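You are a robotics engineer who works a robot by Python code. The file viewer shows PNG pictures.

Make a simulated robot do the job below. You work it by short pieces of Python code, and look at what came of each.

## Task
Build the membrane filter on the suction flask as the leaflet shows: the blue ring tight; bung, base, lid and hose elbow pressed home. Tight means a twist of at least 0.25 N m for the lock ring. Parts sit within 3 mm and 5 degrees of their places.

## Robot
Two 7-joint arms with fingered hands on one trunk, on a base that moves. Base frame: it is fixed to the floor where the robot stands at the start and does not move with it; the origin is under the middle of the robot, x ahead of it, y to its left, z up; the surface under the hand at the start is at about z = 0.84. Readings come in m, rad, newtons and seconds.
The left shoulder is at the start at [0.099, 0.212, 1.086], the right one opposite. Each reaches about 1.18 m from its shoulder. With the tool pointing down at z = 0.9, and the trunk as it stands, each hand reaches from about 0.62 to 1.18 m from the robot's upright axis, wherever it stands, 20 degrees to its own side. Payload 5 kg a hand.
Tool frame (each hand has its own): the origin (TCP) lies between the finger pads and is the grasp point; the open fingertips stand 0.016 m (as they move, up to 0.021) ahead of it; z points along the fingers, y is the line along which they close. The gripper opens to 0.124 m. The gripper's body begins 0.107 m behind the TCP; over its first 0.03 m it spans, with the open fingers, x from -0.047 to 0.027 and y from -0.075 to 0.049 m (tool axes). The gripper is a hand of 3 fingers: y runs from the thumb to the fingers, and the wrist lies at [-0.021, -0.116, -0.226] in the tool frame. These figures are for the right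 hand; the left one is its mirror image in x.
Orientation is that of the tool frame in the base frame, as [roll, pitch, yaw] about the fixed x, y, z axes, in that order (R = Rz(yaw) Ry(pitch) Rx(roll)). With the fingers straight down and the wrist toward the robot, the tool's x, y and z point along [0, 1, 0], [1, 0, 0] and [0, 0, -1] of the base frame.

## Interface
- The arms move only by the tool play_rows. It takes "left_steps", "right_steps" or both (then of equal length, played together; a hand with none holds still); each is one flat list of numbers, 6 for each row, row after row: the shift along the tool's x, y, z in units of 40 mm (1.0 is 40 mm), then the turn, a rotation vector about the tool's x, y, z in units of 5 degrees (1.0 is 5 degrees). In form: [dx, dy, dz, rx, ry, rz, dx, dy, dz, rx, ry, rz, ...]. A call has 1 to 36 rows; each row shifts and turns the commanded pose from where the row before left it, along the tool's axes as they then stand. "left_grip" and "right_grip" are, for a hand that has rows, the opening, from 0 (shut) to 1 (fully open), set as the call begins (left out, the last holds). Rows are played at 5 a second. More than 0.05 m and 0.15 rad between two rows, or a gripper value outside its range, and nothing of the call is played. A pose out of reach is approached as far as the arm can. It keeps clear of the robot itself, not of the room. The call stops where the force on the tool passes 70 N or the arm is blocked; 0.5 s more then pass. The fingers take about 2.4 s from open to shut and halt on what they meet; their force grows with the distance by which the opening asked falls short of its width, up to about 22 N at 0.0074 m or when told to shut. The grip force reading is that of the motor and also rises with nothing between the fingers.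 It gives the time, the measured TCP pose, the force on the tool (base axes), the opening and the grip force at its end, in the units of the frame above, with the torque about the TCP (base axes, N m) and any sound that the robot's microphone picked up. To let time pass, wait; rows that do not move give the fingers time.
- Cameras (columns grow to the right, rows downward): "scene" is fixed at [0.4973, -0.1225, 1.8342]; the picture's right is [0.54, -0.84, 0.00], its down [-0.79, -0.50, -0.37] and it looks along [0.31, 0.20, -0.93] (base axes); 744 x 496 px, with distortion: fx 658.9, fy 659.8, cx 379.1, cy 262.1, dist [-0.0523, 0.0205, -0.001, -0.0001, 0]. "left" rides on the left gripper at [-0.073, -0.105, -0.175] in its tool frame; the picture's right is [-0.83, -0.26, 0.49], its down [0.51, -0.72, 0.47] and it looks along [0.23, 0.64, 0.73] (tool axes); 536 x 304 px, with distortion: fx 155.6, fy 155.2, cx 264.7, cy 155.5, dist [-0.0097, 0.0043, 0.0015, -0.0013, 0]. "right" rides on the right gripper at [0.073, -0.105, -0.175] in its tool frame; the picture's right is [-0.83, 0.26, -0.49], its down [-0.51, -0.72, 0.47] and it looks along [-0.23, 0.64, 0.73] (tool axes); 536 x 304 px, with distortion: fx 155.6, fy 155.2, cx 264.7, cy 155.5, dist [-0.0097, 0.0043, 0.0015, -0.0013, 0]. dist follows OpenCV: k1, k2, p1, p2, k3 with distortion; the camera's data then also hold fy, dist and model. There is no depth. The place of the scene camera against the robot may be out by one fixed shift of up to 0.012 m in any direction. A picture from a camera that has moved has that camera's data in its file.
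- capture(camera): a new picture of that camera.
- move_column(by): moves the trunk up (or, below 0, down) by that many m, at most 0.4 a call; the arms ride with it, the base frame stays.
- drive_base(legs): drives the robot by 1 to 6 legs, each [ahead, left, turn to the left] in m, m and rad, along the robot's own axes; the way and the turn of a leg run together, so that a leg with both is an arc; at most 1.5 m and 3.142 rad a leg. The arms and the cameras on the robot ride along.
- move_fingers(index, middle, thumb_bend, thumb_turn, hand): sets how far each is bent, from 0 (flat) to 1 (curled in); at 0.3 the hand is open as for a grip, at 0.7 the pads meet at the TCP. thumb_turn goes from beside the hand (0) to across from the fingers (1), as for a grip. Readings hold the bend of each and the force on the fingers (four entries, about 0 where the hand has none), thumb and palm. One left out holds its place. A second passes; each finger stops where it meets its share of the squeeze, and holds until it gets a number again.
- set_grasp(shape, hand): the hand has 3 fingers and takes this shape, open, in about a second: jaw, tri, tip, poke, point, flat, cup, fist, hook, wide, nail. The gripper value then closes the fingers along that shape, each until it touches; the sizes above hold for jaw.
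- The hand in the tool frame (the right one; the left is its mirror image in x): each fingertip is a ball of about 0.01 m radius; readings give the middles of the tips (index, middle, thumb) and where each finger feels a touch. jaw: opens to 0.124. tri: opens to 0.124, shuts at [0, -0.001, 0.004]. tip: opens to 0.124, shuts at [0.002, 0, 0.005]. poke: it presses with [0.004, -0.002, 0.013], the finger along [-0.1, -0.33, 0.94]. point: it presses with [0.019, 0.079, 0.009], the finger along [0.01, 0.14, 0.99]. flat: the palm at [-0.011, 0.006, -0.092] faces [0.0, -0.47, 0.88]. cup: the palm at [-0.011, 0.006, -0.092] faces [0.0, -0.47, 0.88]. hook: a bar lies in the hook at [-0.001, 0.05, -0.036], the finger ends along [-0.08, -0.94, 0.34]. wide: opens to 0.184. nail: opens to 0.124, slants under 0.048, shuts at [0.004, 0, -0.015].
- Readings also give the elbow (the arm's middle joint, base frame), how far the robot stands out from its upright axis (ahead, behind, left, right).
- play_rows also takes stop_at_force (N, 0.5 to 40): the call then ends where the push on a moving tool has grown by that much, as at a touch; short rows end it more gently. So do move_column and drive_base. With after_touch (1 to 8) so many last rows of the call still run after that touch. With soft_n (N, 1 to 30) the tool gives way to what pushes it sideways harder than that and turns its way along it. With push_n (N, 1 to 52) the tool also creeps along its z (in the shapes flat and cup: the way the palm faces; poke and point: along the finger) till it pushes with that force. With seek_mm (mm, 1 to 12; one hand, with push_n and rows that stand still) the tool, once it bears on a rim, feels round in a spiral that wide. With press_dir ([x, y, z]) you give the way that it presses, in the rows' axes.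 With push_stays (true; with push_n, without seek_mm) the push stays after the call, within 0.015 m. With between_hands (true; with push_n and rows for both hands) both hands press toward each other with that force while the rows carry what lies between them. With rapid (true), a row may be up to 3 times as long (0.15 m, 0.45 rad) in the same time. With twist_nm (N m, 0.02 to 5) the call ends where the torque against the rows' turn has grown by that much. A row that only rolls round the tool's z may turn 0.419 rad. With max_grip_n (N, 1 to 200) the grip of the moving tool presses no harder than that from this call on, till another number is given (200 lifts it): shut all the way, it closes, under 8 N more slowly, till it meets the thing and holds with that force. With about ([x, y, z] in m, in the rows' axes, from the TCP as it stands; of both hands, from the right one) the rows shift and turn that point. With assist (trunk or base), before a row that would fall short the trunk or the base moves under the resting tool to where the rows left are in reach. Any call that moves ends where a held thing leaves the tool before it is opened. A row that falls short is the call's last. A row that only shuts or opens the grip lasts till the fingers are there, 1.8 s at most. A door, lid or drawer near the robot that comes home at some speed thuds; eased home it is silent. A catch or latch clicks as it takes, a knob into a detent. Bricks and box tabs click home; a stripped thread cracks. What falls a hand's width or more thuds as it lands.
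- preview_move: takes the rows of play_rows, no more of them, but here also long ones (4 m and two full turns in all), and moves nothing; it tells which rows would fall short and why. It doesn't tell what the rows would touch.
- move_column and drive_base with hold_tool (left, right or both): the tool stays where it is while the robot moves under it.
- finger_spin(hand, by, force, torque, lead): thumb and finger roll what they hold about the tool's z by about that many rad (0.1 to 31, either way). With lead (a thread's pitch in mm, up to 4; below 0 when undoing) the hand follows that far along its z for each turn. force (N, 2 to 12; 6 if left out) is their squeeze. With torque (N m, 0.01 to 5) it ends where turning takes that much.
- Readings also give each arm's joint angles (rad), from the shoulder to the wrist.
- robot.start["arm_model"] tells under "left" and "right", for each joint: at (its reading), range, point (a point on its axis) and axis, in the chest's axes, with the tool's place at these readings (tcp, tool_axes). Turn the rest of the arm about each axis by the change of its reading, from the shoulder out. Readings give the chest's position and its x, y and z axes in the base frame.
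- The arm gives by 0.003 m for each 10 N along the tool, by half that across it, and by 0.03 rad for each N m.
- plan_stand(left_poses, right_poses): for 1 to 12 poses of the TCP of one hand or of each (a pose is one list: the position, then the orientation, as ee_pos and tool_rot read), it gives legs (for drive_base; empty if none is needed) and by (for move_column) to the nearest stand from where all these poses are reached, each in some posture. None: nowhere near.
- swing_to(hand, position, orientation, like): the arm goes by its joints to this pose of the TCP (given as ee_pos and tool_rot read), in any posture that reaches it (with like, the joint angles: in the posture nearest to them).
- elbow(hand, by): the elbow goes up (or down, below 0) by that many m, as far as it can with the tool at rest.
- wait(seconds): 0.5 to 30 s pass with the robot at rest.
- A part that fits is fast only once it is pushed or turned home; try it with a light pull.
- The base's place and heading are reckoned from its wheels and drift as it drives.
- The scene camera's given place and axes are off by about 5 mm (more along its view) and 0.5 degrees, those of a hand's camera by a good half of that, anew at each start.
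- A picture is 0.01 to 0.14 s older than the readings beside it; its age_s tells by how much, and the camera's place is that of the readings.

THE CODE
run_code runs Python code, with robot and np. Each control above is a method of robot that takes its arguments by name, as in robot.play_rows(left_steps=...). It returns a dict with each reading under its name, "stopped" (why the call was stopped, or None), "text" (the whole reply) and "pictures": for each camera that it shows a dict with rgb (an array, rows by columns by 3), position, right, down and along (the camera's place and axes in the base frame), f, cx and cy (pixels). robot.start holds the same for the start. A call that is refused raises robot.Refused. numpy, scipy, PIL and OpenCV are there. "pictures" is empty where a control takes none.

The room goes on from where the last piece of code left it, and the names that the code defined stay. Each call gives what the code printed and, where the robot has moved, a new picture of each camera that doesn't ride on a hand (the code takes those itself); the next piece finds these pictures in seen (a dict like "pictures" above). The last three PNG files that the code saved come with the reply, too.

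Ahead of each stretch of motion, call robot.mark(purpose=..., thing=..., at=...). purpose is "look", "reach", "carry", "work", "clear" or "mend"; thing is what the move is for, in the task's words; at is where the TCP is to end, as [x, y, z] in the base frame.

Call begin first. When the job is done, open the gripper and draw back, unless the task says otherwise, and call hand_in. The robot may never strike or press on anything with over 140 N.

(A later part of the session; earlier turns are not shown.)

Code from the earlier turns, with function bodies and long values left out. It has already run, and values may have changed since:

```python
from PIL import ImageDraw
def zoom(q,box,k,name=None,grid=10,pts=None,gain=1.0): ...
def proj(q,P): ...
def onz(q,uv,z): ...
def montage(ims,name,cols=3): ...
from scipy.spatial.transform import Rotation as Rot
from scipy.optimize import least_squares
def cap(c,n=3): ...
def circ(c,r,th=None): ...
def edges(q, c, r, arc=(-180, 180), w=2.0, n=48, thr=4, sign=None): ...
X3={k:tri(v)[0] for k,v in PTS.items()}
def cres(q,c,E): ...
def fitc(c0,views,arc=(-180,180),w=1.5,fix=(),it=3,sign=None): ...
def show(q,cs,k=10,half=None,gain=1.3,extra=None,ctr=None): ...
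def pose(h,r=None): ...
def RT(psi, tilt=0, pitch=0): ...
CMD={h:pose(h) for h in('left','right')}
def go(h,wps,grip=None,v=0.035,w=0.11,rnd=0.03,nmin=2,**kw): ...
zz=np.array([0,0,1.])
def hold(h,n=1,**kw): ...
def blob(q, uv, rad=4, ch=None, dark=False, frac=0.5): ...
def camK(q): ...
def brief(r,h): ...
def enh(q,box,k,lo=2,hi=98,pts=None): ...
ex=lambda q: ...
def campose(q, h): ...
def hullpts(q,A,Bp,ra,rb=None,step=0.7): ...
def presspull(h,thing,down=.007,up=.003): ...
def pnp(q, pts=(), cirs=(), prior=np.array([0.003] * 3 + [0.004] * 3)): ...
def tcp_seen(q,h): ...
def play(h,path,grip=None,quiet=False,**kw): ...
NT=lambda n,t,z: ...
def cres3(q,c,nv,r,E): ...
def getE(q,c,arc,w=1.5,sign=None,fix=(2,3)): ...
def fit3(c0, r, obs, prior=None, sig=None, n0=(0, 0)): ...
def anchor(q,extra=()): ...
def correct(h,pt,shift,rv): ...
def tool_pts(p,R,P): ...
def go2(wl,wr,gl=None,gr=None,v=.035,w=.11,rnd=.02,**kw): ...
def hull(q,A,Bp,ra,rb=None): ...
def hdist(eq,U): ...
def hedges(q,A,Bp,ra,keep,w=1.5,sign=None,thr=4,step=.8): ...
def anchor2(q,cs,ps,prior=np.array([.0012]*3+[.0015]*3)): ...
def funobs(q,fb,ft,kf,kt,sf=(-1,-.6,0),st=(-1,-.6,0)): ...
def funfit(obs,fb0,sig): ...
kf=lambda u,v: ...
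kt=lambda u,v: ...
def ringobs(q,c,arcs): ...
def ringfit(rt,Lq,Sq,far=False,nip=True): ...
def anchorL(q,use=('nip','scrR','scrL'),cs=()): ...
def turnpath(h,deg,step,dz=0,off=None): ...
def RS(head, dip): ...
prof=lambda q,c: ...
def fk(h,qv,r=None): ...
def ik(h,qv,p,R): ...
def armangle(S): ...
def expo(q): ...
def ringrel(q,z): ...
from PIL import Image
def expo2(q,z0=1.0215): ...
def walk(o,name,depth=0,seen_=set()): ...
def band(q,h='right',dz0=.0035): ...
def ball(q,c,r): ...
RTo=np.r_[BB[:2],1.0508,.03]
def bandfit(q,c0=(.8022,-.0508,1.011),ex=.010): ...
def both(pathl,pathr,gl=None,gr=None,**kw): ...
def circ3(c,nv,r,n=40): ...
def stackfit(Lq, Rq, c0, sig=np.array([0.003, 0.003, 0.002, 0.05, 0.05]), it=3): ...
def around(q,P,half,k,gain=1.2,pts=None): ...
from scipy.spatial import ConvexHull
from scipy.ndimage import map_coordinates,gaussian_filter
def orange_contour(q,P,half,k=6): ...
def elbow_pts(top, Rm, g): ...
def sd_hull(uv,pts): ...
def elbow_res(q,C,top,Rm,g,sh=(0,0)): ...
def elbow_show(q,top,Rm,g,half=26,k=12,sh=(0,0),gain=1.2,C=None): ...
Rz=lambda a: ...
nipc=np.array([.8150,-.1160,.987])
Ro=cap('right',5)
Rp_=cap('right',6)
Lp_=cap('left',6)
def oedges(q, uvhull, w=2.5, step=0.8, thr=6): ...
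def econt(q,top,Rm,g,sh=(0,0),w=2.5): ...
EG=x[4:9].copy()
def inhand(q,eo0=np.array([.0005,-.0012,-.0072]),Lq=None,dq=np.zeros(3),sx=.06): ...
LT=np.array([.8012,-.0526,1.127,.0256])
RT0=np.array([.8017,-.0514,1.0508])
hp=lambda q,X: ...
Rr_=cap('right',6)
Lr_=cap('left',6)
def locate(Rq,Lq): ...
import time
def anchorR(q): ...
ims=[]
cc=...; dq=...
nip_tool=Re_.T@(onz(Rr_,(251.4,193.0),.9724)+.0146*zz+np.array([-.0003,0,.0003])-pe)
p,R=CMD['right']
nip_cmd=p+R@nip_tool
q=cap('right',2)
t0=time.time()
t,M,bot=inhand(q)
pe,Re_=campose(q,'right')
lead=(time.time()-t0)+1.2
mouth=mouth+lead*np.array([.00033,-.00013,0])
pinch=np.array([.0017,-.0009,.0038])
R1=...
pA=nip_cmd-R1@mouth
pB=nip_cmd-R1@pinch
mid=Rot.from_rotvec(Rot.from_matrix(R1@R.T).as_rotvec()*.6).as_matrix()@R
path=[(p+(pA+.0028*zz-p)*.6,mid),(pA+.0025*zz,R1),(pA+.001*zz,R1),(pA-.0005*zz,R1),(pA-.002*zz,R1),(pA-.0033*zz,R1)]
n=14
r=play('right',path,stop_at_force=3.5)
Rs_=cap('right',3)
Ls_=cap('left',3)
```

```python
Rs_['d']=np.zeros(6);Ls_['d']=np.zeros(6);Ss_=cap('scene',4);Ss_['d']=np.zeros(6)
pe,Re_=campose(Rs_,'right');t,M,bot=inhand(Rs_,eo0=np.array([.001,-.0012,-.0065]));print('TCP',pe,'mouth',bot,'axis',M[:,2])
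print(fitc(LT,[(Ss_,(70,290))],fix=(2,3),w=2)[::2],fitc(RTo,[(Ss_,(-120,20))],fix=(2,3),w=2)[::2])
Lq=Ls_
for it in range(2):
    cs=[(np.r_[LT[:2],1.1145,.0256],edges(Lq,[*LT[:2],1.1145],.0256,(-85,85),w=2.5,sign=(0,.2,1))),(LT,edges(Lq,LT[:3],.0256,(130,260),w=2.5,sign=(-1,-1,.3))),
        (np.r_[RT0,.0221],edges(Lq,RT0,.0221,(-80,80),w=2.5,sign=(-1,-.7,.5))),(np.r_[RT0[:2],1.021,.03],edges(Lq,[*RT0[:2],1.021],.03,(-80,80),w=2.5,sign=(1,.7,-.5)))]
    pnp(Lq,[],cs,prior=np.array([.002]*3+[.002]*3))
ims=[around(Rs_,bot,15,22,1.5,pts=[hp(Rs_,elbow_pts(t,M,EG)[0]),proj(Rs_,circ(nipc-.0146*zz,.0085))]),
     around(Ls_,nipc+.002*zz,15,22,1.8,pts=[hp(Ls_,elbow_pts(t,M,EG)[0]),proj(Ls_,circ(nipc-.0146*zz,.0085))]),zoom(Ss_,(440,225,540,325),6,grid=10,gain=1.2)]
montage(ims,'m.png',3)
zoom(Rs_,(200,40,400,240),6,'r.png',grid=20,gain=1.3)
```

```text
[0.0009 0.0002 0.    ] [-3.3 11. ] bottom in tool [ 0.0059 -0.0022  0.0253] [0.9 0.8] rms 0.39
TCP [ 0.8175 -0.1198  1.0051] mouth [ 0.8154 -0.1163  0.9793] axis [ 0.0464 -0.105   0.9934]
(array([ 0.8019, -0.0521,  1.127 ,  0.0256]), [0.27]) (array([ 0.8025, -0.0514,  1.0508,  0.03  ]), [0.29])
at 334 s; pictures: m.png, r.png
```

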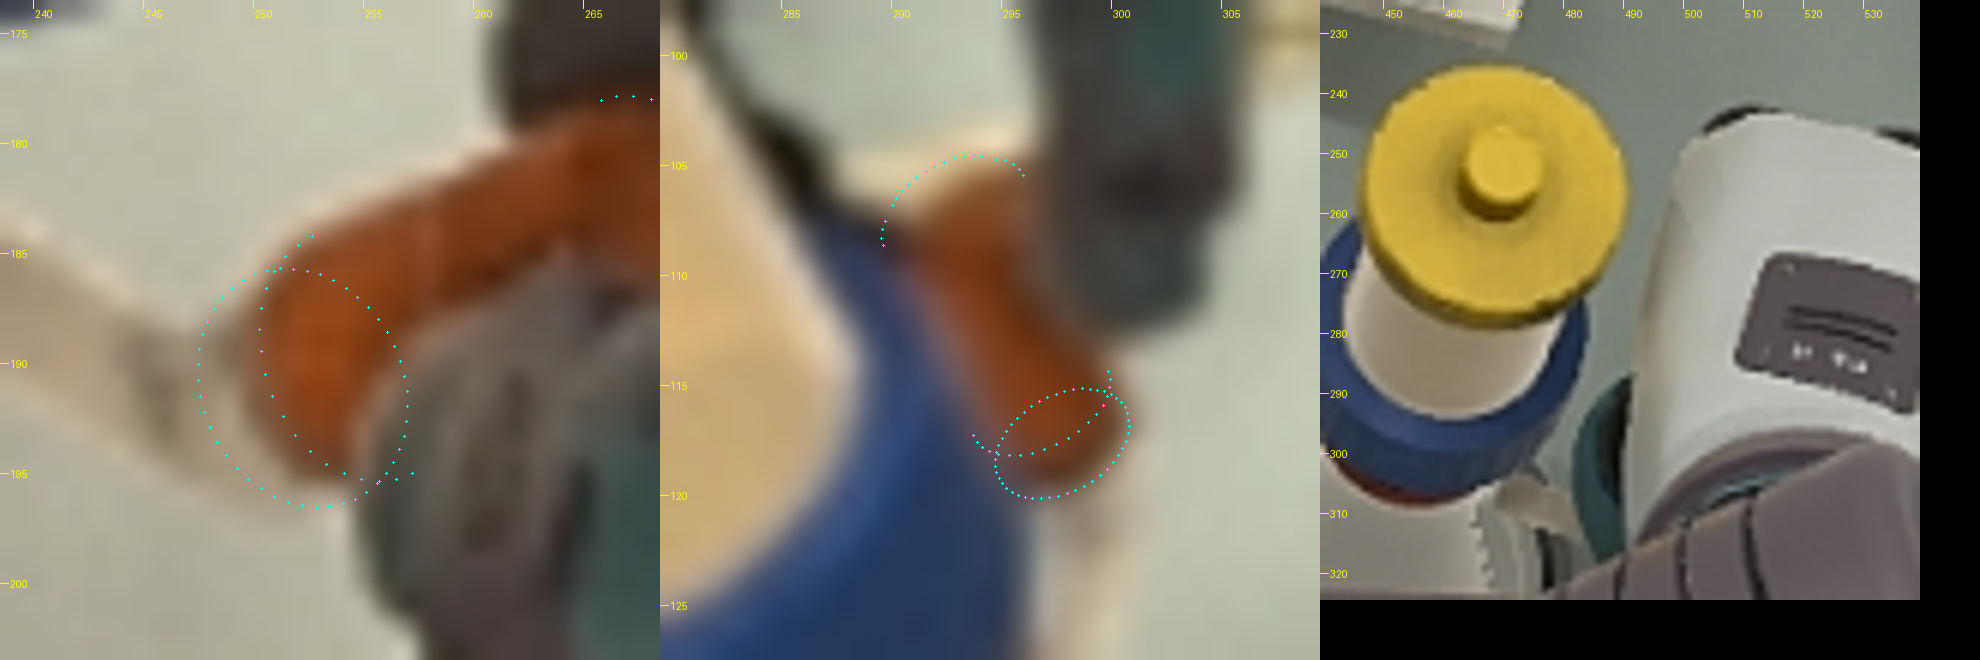

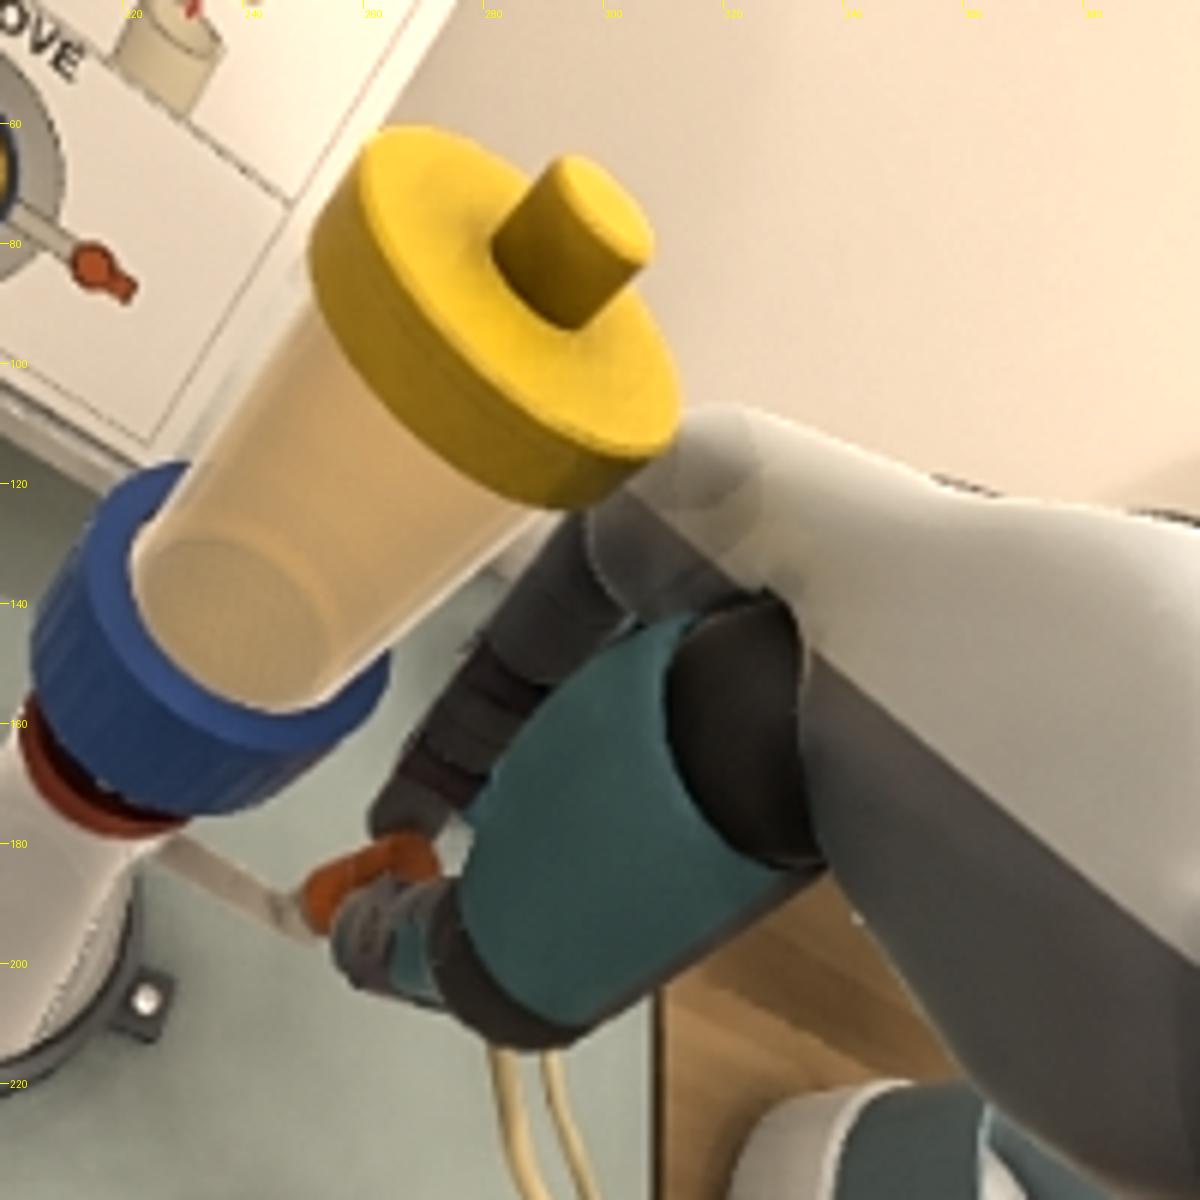

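```python
def ledges(q,uvhull,w=2.5,step=.6,thr=10):
    # luminance-free edge: fall of (R-B)/(sum)
    a=q['rgb'].astype(float);I=gaussian_filter((a[...,0]-a[...,2])-0.35*a[...,2],.4)
    H=uvhull[ConvexHull(uvhull).vertices];H=np.r_[H,H[:1]];L=np.r_[0,np.cumsum(np.linalg.norm(np.diff(H,axis=0),axis=1))]
    s=np.arange(0,L[-1],step);f=lambda s:np.c_[np.interp(s%L[-1],L,H[:,0]),np.interp(s%L[-1],L,H[:,1])]
    P=f(s);T=f(s+.5)-f(s-.5);T/=np.linalg.norm(T,axis=1,keepdims=True);N=np.c_[T[:,1],-T[:,0]];N*=np.sign(((P-H.mean(0))*N).sum(1))[:,None]
    d=np.arange(-w-1,w+1.01,.1);X=P[:,None]+N[:,None]*d[None,:,None]
    V=map_coordinates(I,[X[...,1],X[...,0]],order=3,mode='nearest');G=V[:,:-20]-V[:,20:];dd=d[10:-10][:G.shape[1]]
    return np.array([P[i]+N[i]*dd[G[i].argmax()] for i in range(len(P)) if 0<G[i].argmax()<G.shape[1]-1 and G[i].max()>thr]).reshape(-1,2)
def fit2(q,Lq,t0,M0,dq=np.zeros(3)):
    x=np.zeros(5);piv=np.array([0,0,-.016])
    def mod(x):
        M=Rot.from_rotvec([x[3],x[4],0]).as_matrix()@M0;return t0+M0@piv+x[:3]-M@piv,M
    for it in range(3):
        t,M=mod(x);C=ledges(q,proj(q,elbow_pts(t,M,EG)[0]));C=C[((C[:,1]<184)|(C[:,0]<253.3))&~((C[:,0]>272)&(C[:,1]>184))]
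        CL=np.zeros((0,2))
        if Lq is not None:
            CL=ledges(Lq,proj(Lq,elbow_pts(t-dq,M,EG)[0]),step=.4);CL=CL[(CL[:,1]>113.5)&(CL[:,0]>296)]
        def f(x):
            t,M=mod(x);o=[sd_hull(proj(q,elbow_pts(t,M,EG)[0]),C)/.2/np.sqrt(len(C)/20),x[:3]/.003,x[3:]/.1]
            if len(CL):o.append(sd_hull(proj(Lq,elbow_pts(t-dq,M,EG)[0]),CL)/.4/np.sqrt(len(CL)/5))
            return np.concatenate(o)
        s=least_squares(f,x,loss='soft_l1',x_scale=[.001]*3+[.02]*2);x=s.x
    t,M=mod(x);bot=t-M[:,2]*EG[1];pe,Re_=campose(q,'right')
    print('mouth',bot,'axis',M[:,2],'top in tool',Re_.T@(t-pe),'mouth in tool',Re_.T@(bot-pe),'rms',np.sqrt(np.mean(s.fun**2)).round(2))
    return t,M,bot,C,CL
def dots(q,P,half,k,gain,pts,C):
    im=around(q,P,half,k,gain,pts=pts);u,v=proj(q,P)[0];d=ImageDraw.Draw(im)
    for a,b in C:X=(a-int(u-half)+.5)*k;Y=(b-int(v-half)+.5)*k;d.ellipse([X-2,Y-2,X+2,Y+2],fill=(255,0,255))
    return im
pe,Re_=campose(Ro,'right');fit2(Ro,None,pe+Re_@[.0017,-.0013,-.0072],Rz(-74))
t2,M2,bot2,C,CL=fit2(Rs_,Ls_,t,M)
montage([dots(Rs_,t2-.016*zz,16,26,1.5,[hp(Rs_,elbow_pts(t2,M2,EG)[0])],C),dots(Ls_,t2-.02*zz,13,32,1.8,[hp(Ls_,elbow_pts(t2,M2,EG)[0]),proj(Ls_,circ(nipc-.0146*zz,.0085))],CL)],'m.png',2)
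```

```text
mouth [ 0.74   -0.2038  0.8854] axis [ 0.0331 -0.0109  0.9994] top in tool [ 0.0018 -0.0018 -0.01  ] mouth in tool [ 0.0024 -0.0029  0.0221] rms 0.4
mouth [ 0.8166 -0.1168  0.9757] axis [ 0.1386 -0.1544  0.9782] top in tool [-0.0028  0.0031 -0.0017] mouth in tool [ 0.0054 -0.0013  0.029 ] rms 0.67
at 334 s; pictures: m.png
```

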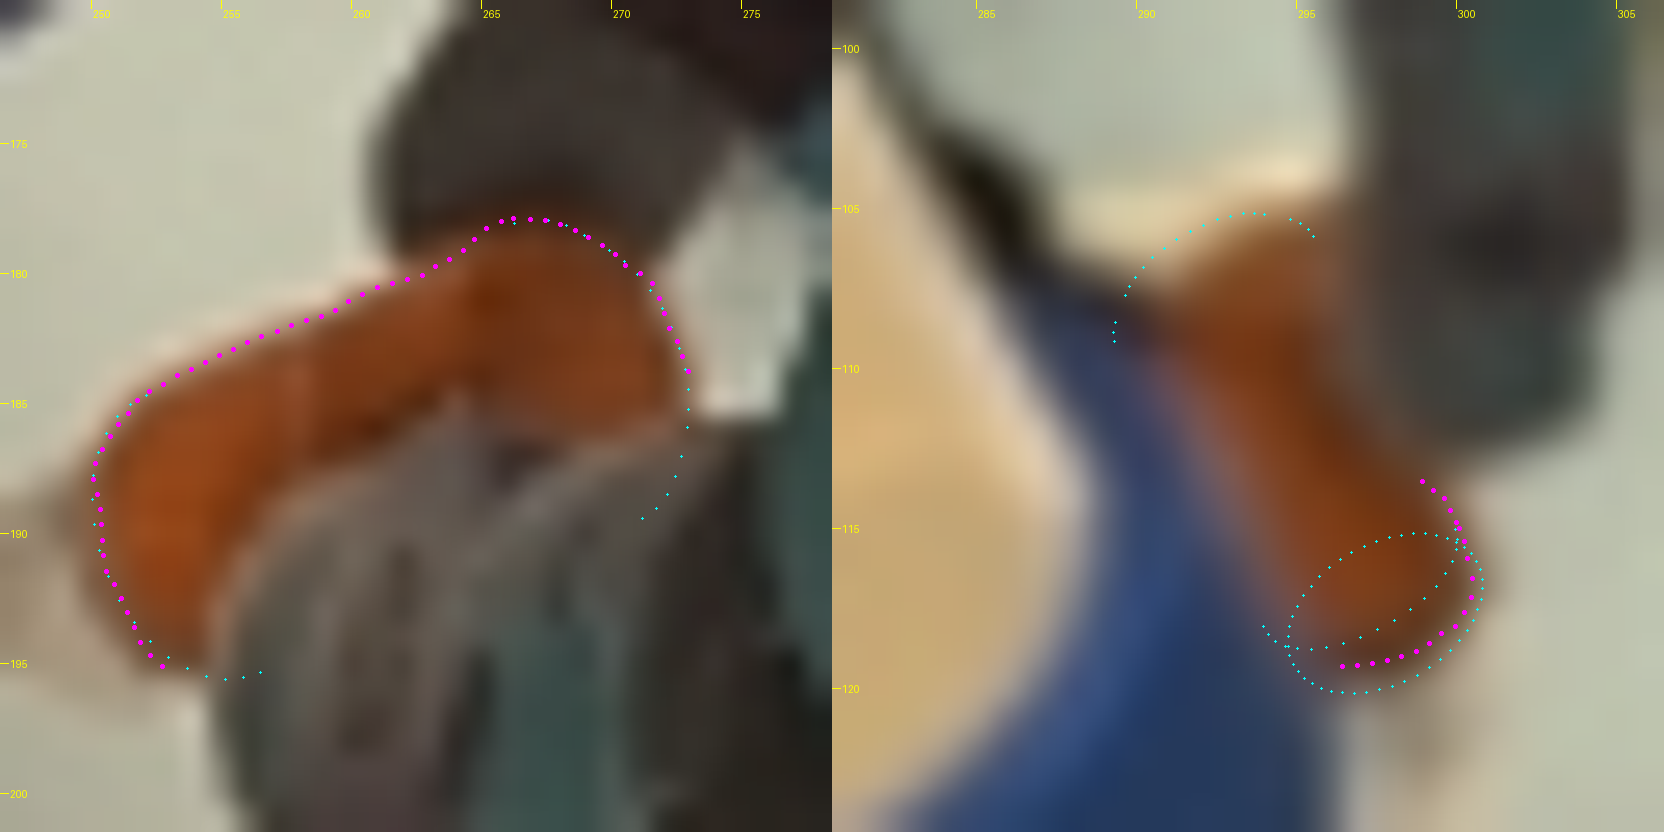

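```python
p,R=CMD['right'];rad=np.array([-.2,.98,0])
robot.mark(purpose='work',thing='hose elbow',at=(p-.007*zz).tolist())
path=[(p+rad*.0015*min(1,(i+1)/5),R) for i in range(9)]
r=play('right',path,push_n=4,press_dir=[float(v) for v in R.T@(-zz)])
Rt_=cap('right',3);Lt_=cap('left',3);St_=cap('scene',3)
for q in (Rt_,Lt_,St_):q['d']=np.zeros(6)
t,M,bot=inhand(Rt_,eo0=np.array([.001,-.0012,-.0065]));print('mouth',bot,'axis',M[:,2])
print(fitc(LT,[(St_,(70,290))],fix=(2,3),w=2)[::2])
montage([zoom(Rt_,(235,165,285,215),13,grid=5,gain=1.4),zoom(Lt_,(278,90,318,130),16,grid=5,gain=1.7),zoom(St_,(440,225,540,325),6,grid=10,gain=1.2)],'m.png',3)
```

```text
right t 335.6 | p [ 0.8176 -0.1177  1.0019] rpy [177.8   4.5 101. ] F [0.19, -1.33, 2.85] T [-0.02, -0.02, -0.03] w 0.0121 gf 20.4
   tips [[0.0029, 0.012, 0.0048], [-0.0125, -0.0034, -0.071], [0.0007, -0.0161, 0.0036]] ff [19.1, 0.0, 0.0, 0.1, 19.2, 0.0] touch [[0.0016, 0.0068, 0.0048], None, [0.0002, -0.0094, 0.0046]]
   NOTE ["right joints allow a turn about the tool's z of: [5.236, -0.524]"]
[ 0.0005  0.0002 -0.0001] [-3.4  8.4] bottom in tool [ 0.0046 -0.0023  0.0253] [0.9 0.7] rms 0.37
mouth [ 0.8141 -0.1157  0.9751] axis [ 0.0391 -0.0608  0.9974]
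(array([ 0.8022, -0.0522,  1.127 ,  0.0256]), [0.31])
at 336 s; pictures: scene, m.png
```

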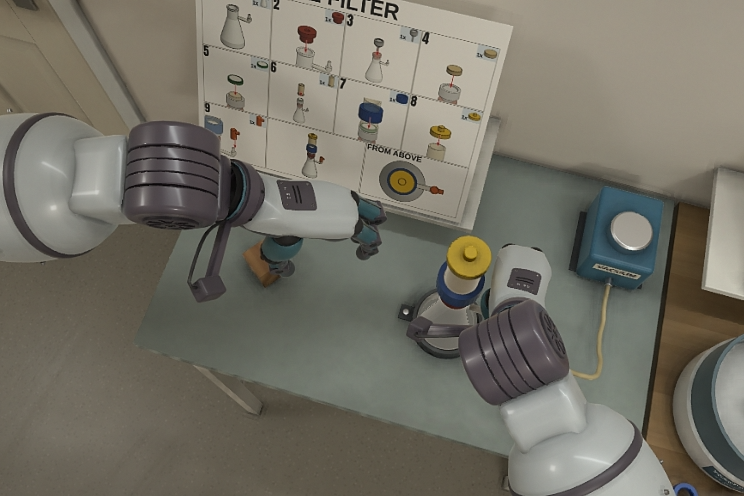

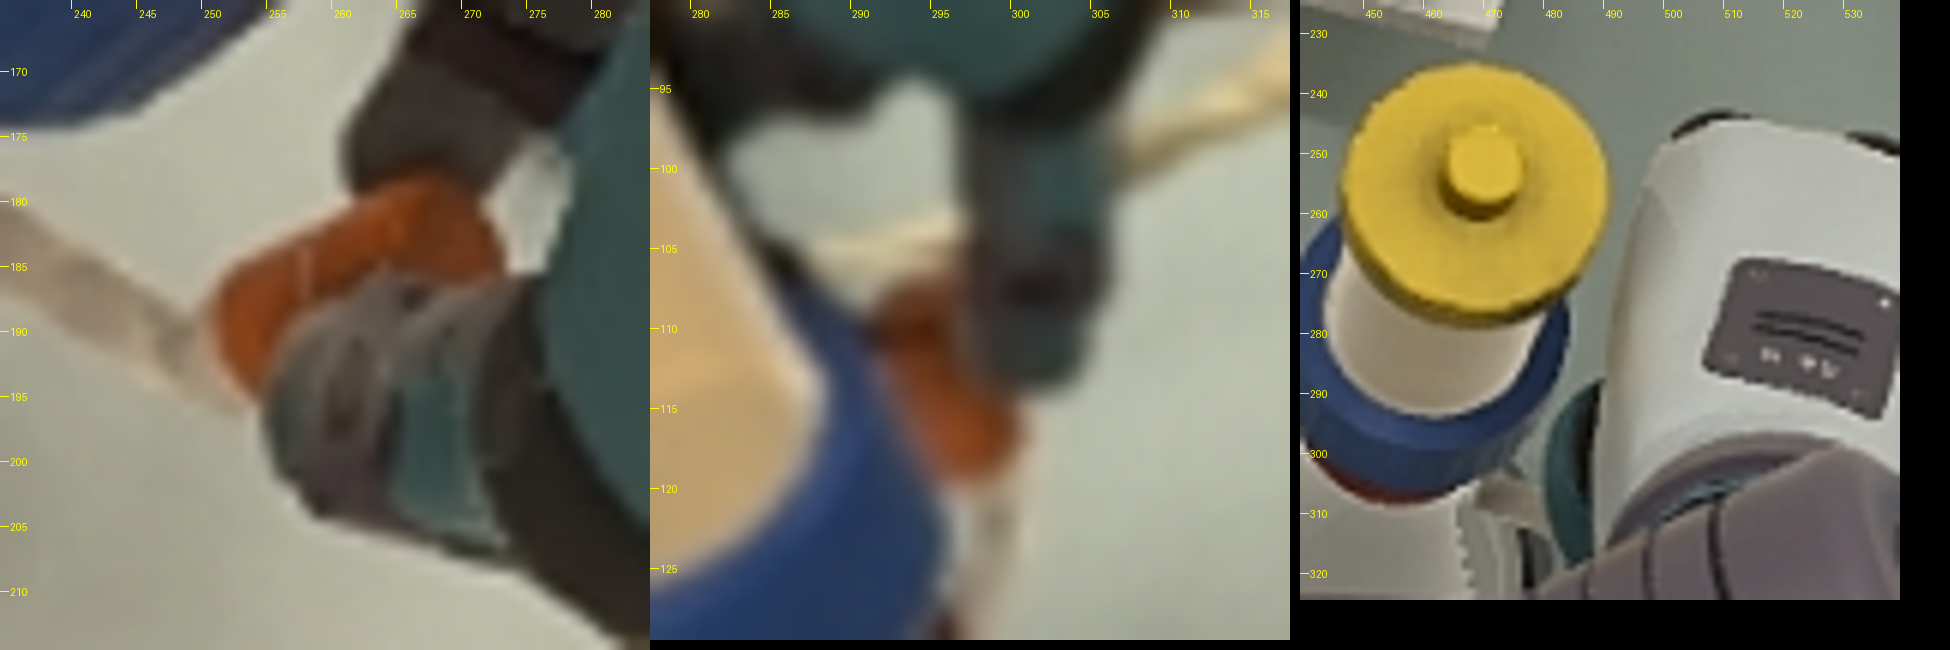

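```python
p,R=CMD['right']
r=play('right',[(p,R)]*8,push_n=7,press_dir=[float(v) for v in R.T@(-zz)])
Ru_=cap('right',3);Lu_=cap('left',3);Su_=cap('scene',3)
for q in (Ru_,Lu_,Su_):q['d']=np.zeros(6)
t,M,bot=inhand(Ru_,eo0=np.array([.001,-.0012,-.0065]));print('mouth',bot,'axis',M[:,2])
print(fitc(LT,[(Su_,(70,290))],fix=(2,3),w=2)[::2])
montage([zoom(Ru_,(235,165,285,215),13,grid=5,gain=1.4),zoom(Lu_,(278,90,318,130),16,grid=5,gain=1.7),zoom(Su_,(440,225,540,325),6,grid=10,gain=1.2)],'m.png',3)
```

```text
right t 337.7 | p [ 0.8178 -0.1181  0.9997] rpy [177.7   4.5 101. ] F [0.24, -0.76, 5.23] T [-0.06, -0.06, -0.04] w 0.012 gf 19.1
   tips [[0.0029, 0.012, 0.0048], [-0.0125, -0.0034, -0.071], [0.0004, -0.018, 0.0025]] ff [19.3, 0.1, 0.1, 0.1, 19.2, 0.0] touch [[0.002, 0.007, 0.004], None, [0.0009, -0.0096, 0.0039]]
   NOTE ["right joints allow a turn about the tool's z of: [5.236, -0.524]", 'heard: snap']
[ 0.      0.0003 -0.0003] [-2.7  4.1] bottom in tool [ 0.0025 -0.0019  0.0253] [0.9 0.6] rms 0.45
mouth [ 0.8148 -0.1182  0.9742] axis [0.0072 0.0083 0.9999]
(array([ 0.8032, -0.0545,  1.127 ,  0.0256]), [0.26])
at 338 s; pictures: scene, m.png
```

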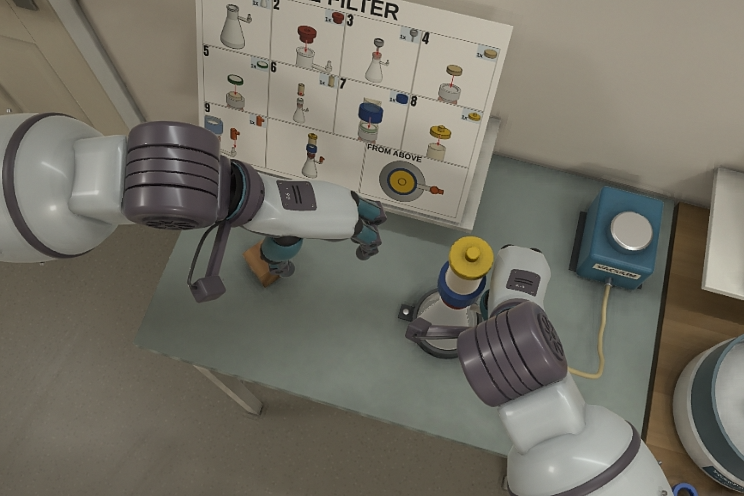

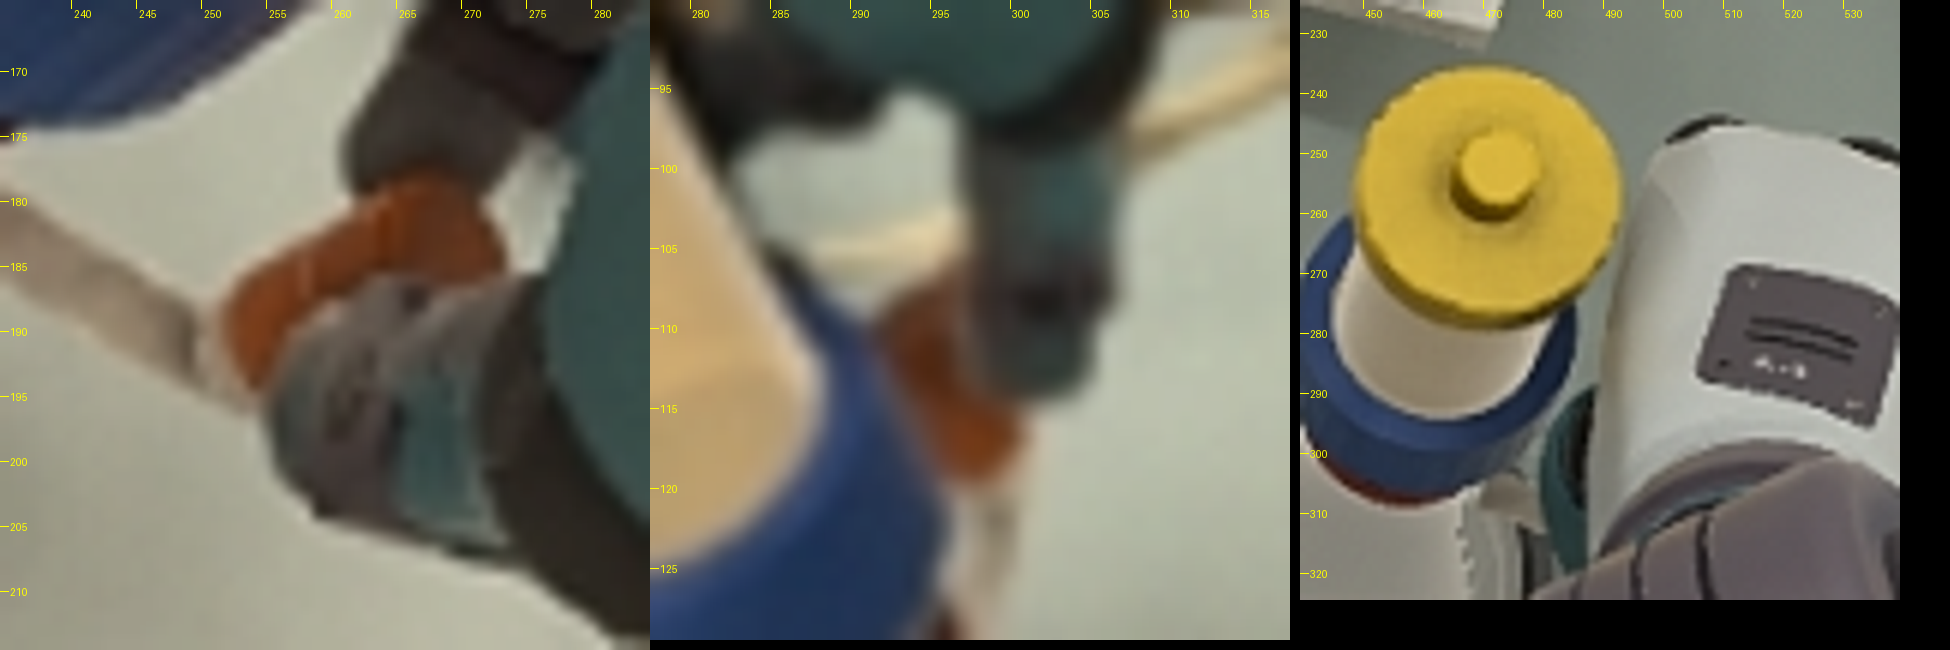

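```python
p,R=CMD['right'];Pel=(p.copy(),R.copy())
robot.mark(purpose='work',thing='hose elbow',at=(p+.002*zz).tolist())
r=play('right',[(p+.002*zz,R),(p+.004*zz,R)]+[(p+.0055*zz,R)]*4)
Rv_=cap('right',3);Lv_=cap('left',3);Sv_=cap('scene',3)
for q in (Rv_,Lv_,Sv_):q['d']=np.zeros(6)
t,M,bot=inhand(Rv_,eo0=np.array([.001,-.0012,-.0065]));print('mouth',bot,'axis',M[:,2])
print(fitc(LT,[(Sv_,(70,290))],fix=(2,3),w=2.5)[::2])
montage([zoom(Rv_,(235,165,285,215),13,grid=5,gain=1.4),zoom(Lv_,(278,90,318,130),16,grid=5,gain=1.7),zoom(Sv_,(440,225,540,325),6,grid=10,gain=1.2)],'m.png',3)
```

```text
right t 339.0 | p [ 0.8178 -0.1186  1.0008] rpy [177.7   4.7 101. ] F [-0.38, 0.38, -1.11] T [-0.02, -0.05, 0.01] w 0.0118 gf 19.8
   tips [[0.0029, 0.012, 0.0048], [-0.0125, -0.0034, -0.071], [0.0004, -0.018, 0.0025]] ff [17.9, 0.0, 0.1, 0.0, 18.1, 0.1] touch [[0.0008, 0.0063, 0.0044], None, [0.0008, -0.0107, 0.0044]]
   NOTE ["right joints allow a turn about the tool's z of: [5.236, -0.524]"]
[ 0.0003 -0.0001  0.0001] [-2.9  3.9] bottom in tool [ 0.0027 -0.0023  0.0257] [1.  0.6] rms 0.43
mouth [ 0.8158 -0.1192  0.9748] axis [0.0074 0.0163 0.9998]
(array([ 0.8027, -0.0537,  1.127 ,  0.0256]), [0.27])
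at 339 s; pictures: scene, m.png
```

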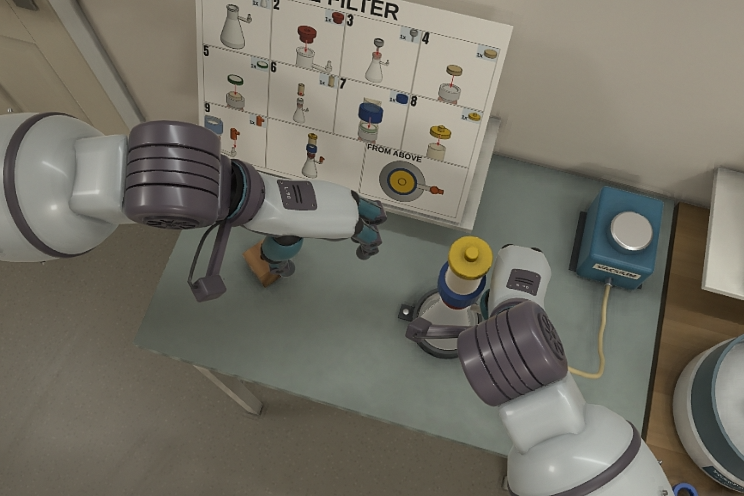

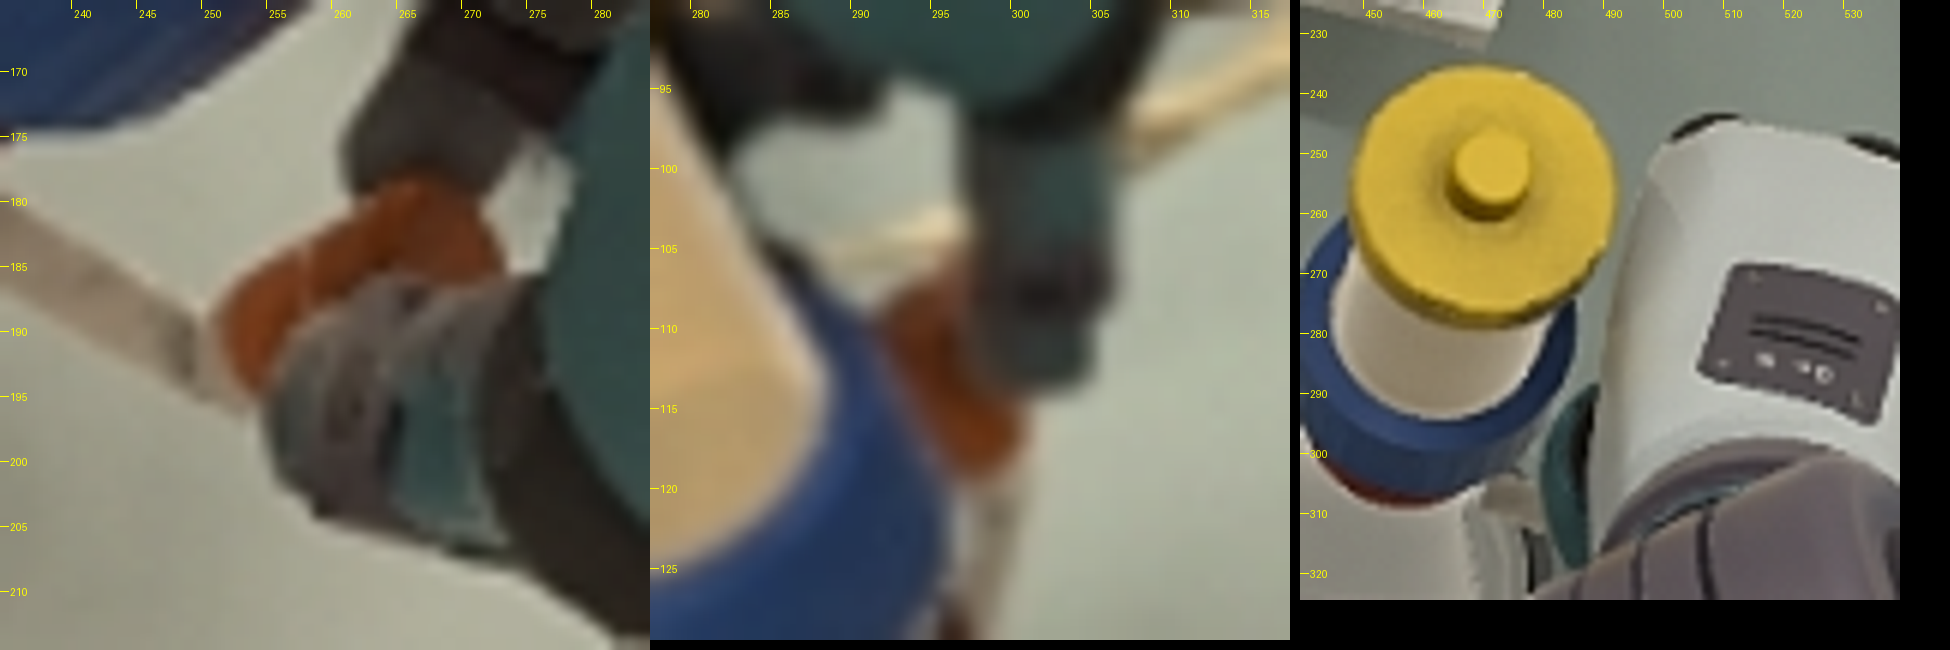

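```python
p,R=CMD['right']
r=play('right',[(p+.0013*zz,R)]*4)
Rw_=cap('right',3);Lw_=cap('left',3)
montage([zoom(Rv_,(235,165,285,215),13,grid=5,gain=1.4),zoom(Rw_,(235,165,285,215),13,grid=5,gain=1.4),zoom(Lw_,(278,90,318,130),16,grid=5,gain=1.7)],'m.png',3)
```

```text
right t 339.9 | p [ 0.818  -0.1185  1.0012] rpy [177.7   4.7 101. ] F [-0.77, 0.66, -4.07] T [-0.04, -0.02, 0.0] w 0.0116 gf 20.4
   tips [[0.0029, 0.012, 0.0048], [-0.0125, -0.0034, -0.071], [0.0004, -0.018, 0.0025]] ff [17.4, 0.0, 0.0, 0.0, 17.6, 0.1] touch [[0.002, 0.0067, 0.0051], None, [0.0006, -0.0109, 0.003]]
   NOTE ["right joints allow a turn about the tool's z of: [5.236, -0.524]"]
at 340 s; pictures: scene, m.png
```

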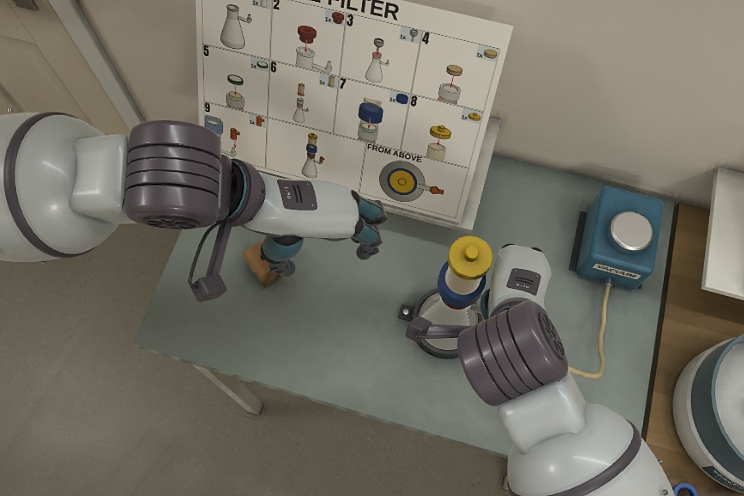

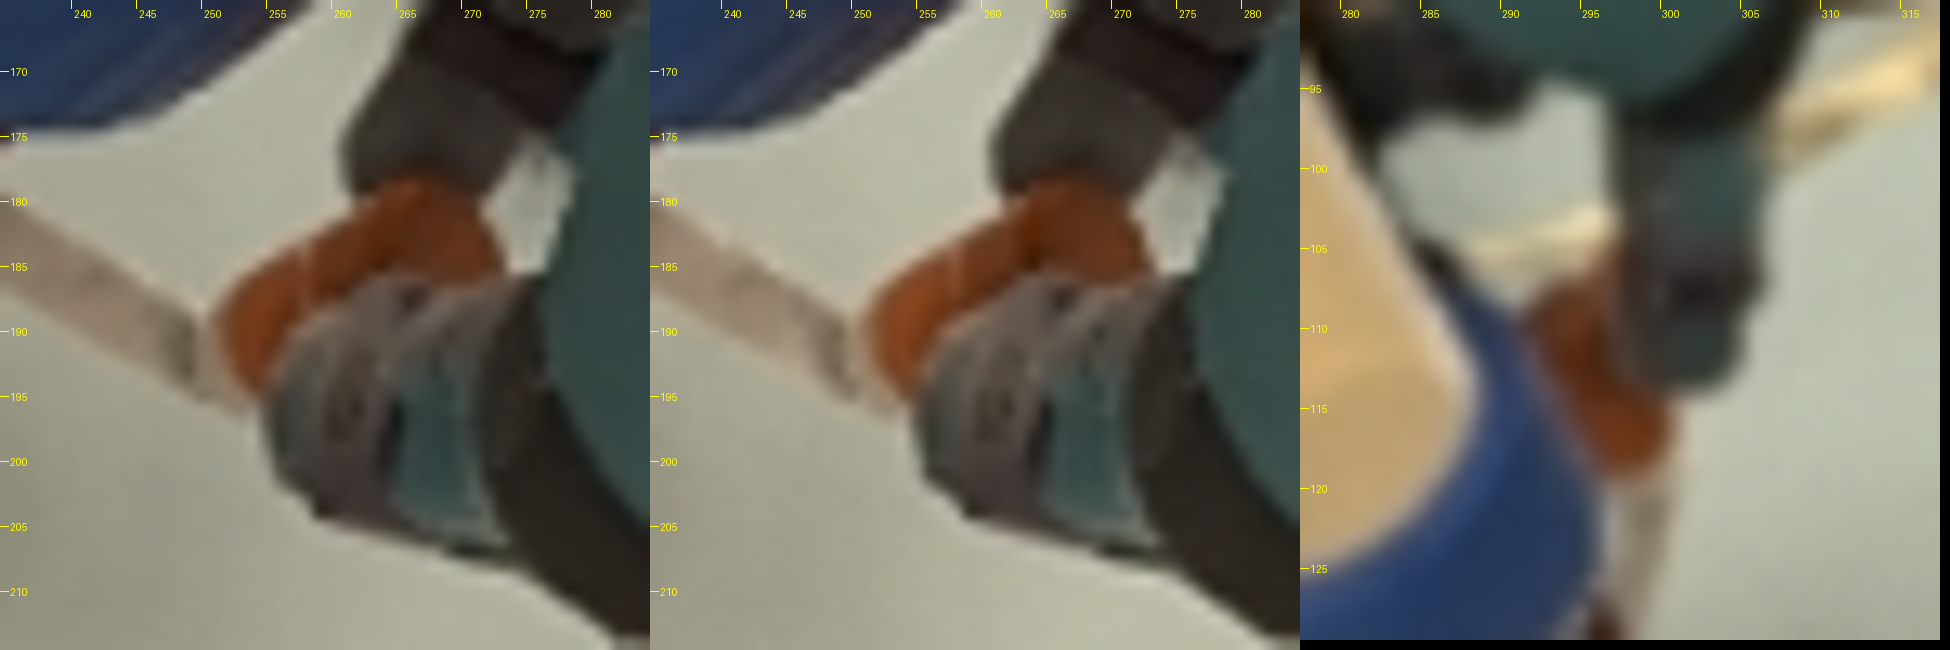

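```python
p,R=CMD['right'];pn=p-.002*zz
pend=np.array([.80,-.27,1.12])
robot.mark(purpose='clear',thing='hose elbow',at=pend.tolist())
r=play('right',[(pn,R)]*3,grip=.04/.124)
if r['right_gripper_width']<.03: r=hold('right',1)
if r['right_gripper_width']>.03 and not r.get('right_touch'):
    Ru=RT(101.5,0,0);out=np.array([.2,-.98,0])
    w=[(pn+.012*zz+.002*out,Ru),(pn+.04*zz+.010*out,Ru)]
    r=go('right',w,v=.012,w=.04,rnd=.006)
    if r['stopped'] is None:
        r=go2([(np.array([.67,.16,1.13]),RT(50))],[(pend,RT(103))],gl=1,gr=1,v=.03)
Rx=cap('right',6);Lx=cap('left',6);Sx=cap('scene',8)
Image.fromarray(Rx['rgb']).resize((1608,912),Image.BICUBIC).save('r.png')
montage([zoom(Sx,(395,220,575,400),5,grid=10,gain=1.2),zoom(Lx,(220,50,370,200),6,grid=10,gain=1.5)],'m.png',2)
```

```text
right t 341.0 | p [ 0.8167 -0.1186  1.0026] rpy [177.7   4.6 101. ] F [-0.03, 0.47, -0.62] T [-0.02, 0.02, -0.01] w 0.0315 gf 0.0
   tips [[0.001, 0.0236, 0.0051], [-0.0128, -0.0036, -0.0662], [0.0, -0.0286, 0.0031]] ff [0.1, 0.0, 0.0, 0.0, 0.0, 0.0] touch None
   NOTE ["right joints allow a turn about the tool's z of: [5.236, -0.524]"]
right t 342.8 | p [ 0.8192 -0.1272  1.0404] rpy [179.5  -0.1 101. ] F [-0.2, 0.2, 0.0] T [0.0, -0.05, -0.03] w 0.042 gf 0.0
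   tips [[0.0005, 0.0304, 0.0053], [-0.0127, -0.0039, -0.0573], [-0.0008, -0.031, 0.0032]] ff [0.0, 0.0, 0.1, 0.0, 0.1, 0.0] touch None
   NOTE ["right joints allow a turn about the tool's z of: [4.887, -0.524]"]
left t 344.7 | p [0.6713 0.1607 1.1287] rpy [179.7  -0.1  49.7] F [-0.6, -0.2, 0.2] T [0.02, 0.0, 0.01] w 0.1192 gf 0.1
   tips [[-0.0087, 0.071, 0.0042], [0.0155, 0.0711, 0.0048], [0.0003, -0.0726, 0.0017]] ff [0.0, 0.1, 0.0, 0.0, 0.0, 0.0] touch None
   NOTE ["left joints allow a turn about the tool's z of: [2.618, -2.094]", "right joints allow a turn about the tool's z of: [2.618, -0.349]"]
right t 344.7 | p [ 0.7985 -0.2692  1.1154] rpy [179.8   0.1 102.5] F [-0.2, 1.4, -0.1] T [0.01, -0.01, 0.01] w 0.117 gf 0.0
   tips [[0.0009, 0.0706, 0.0029], [-0.0127, -0.0039, -0.0573], [0.0002, -0.0721, 0.0017]] ff [0.0, 0.0, 0.0, 0.1, 0.0, 0.0] touch None
   NOTE ["left joints allow a turn about the tool's z of: [2.618, -2.094]", "right joints allow a turn about the tool's z of: [2.618, -0.349]"]
at 345 s; pictures: scene, r.png, m.png
```

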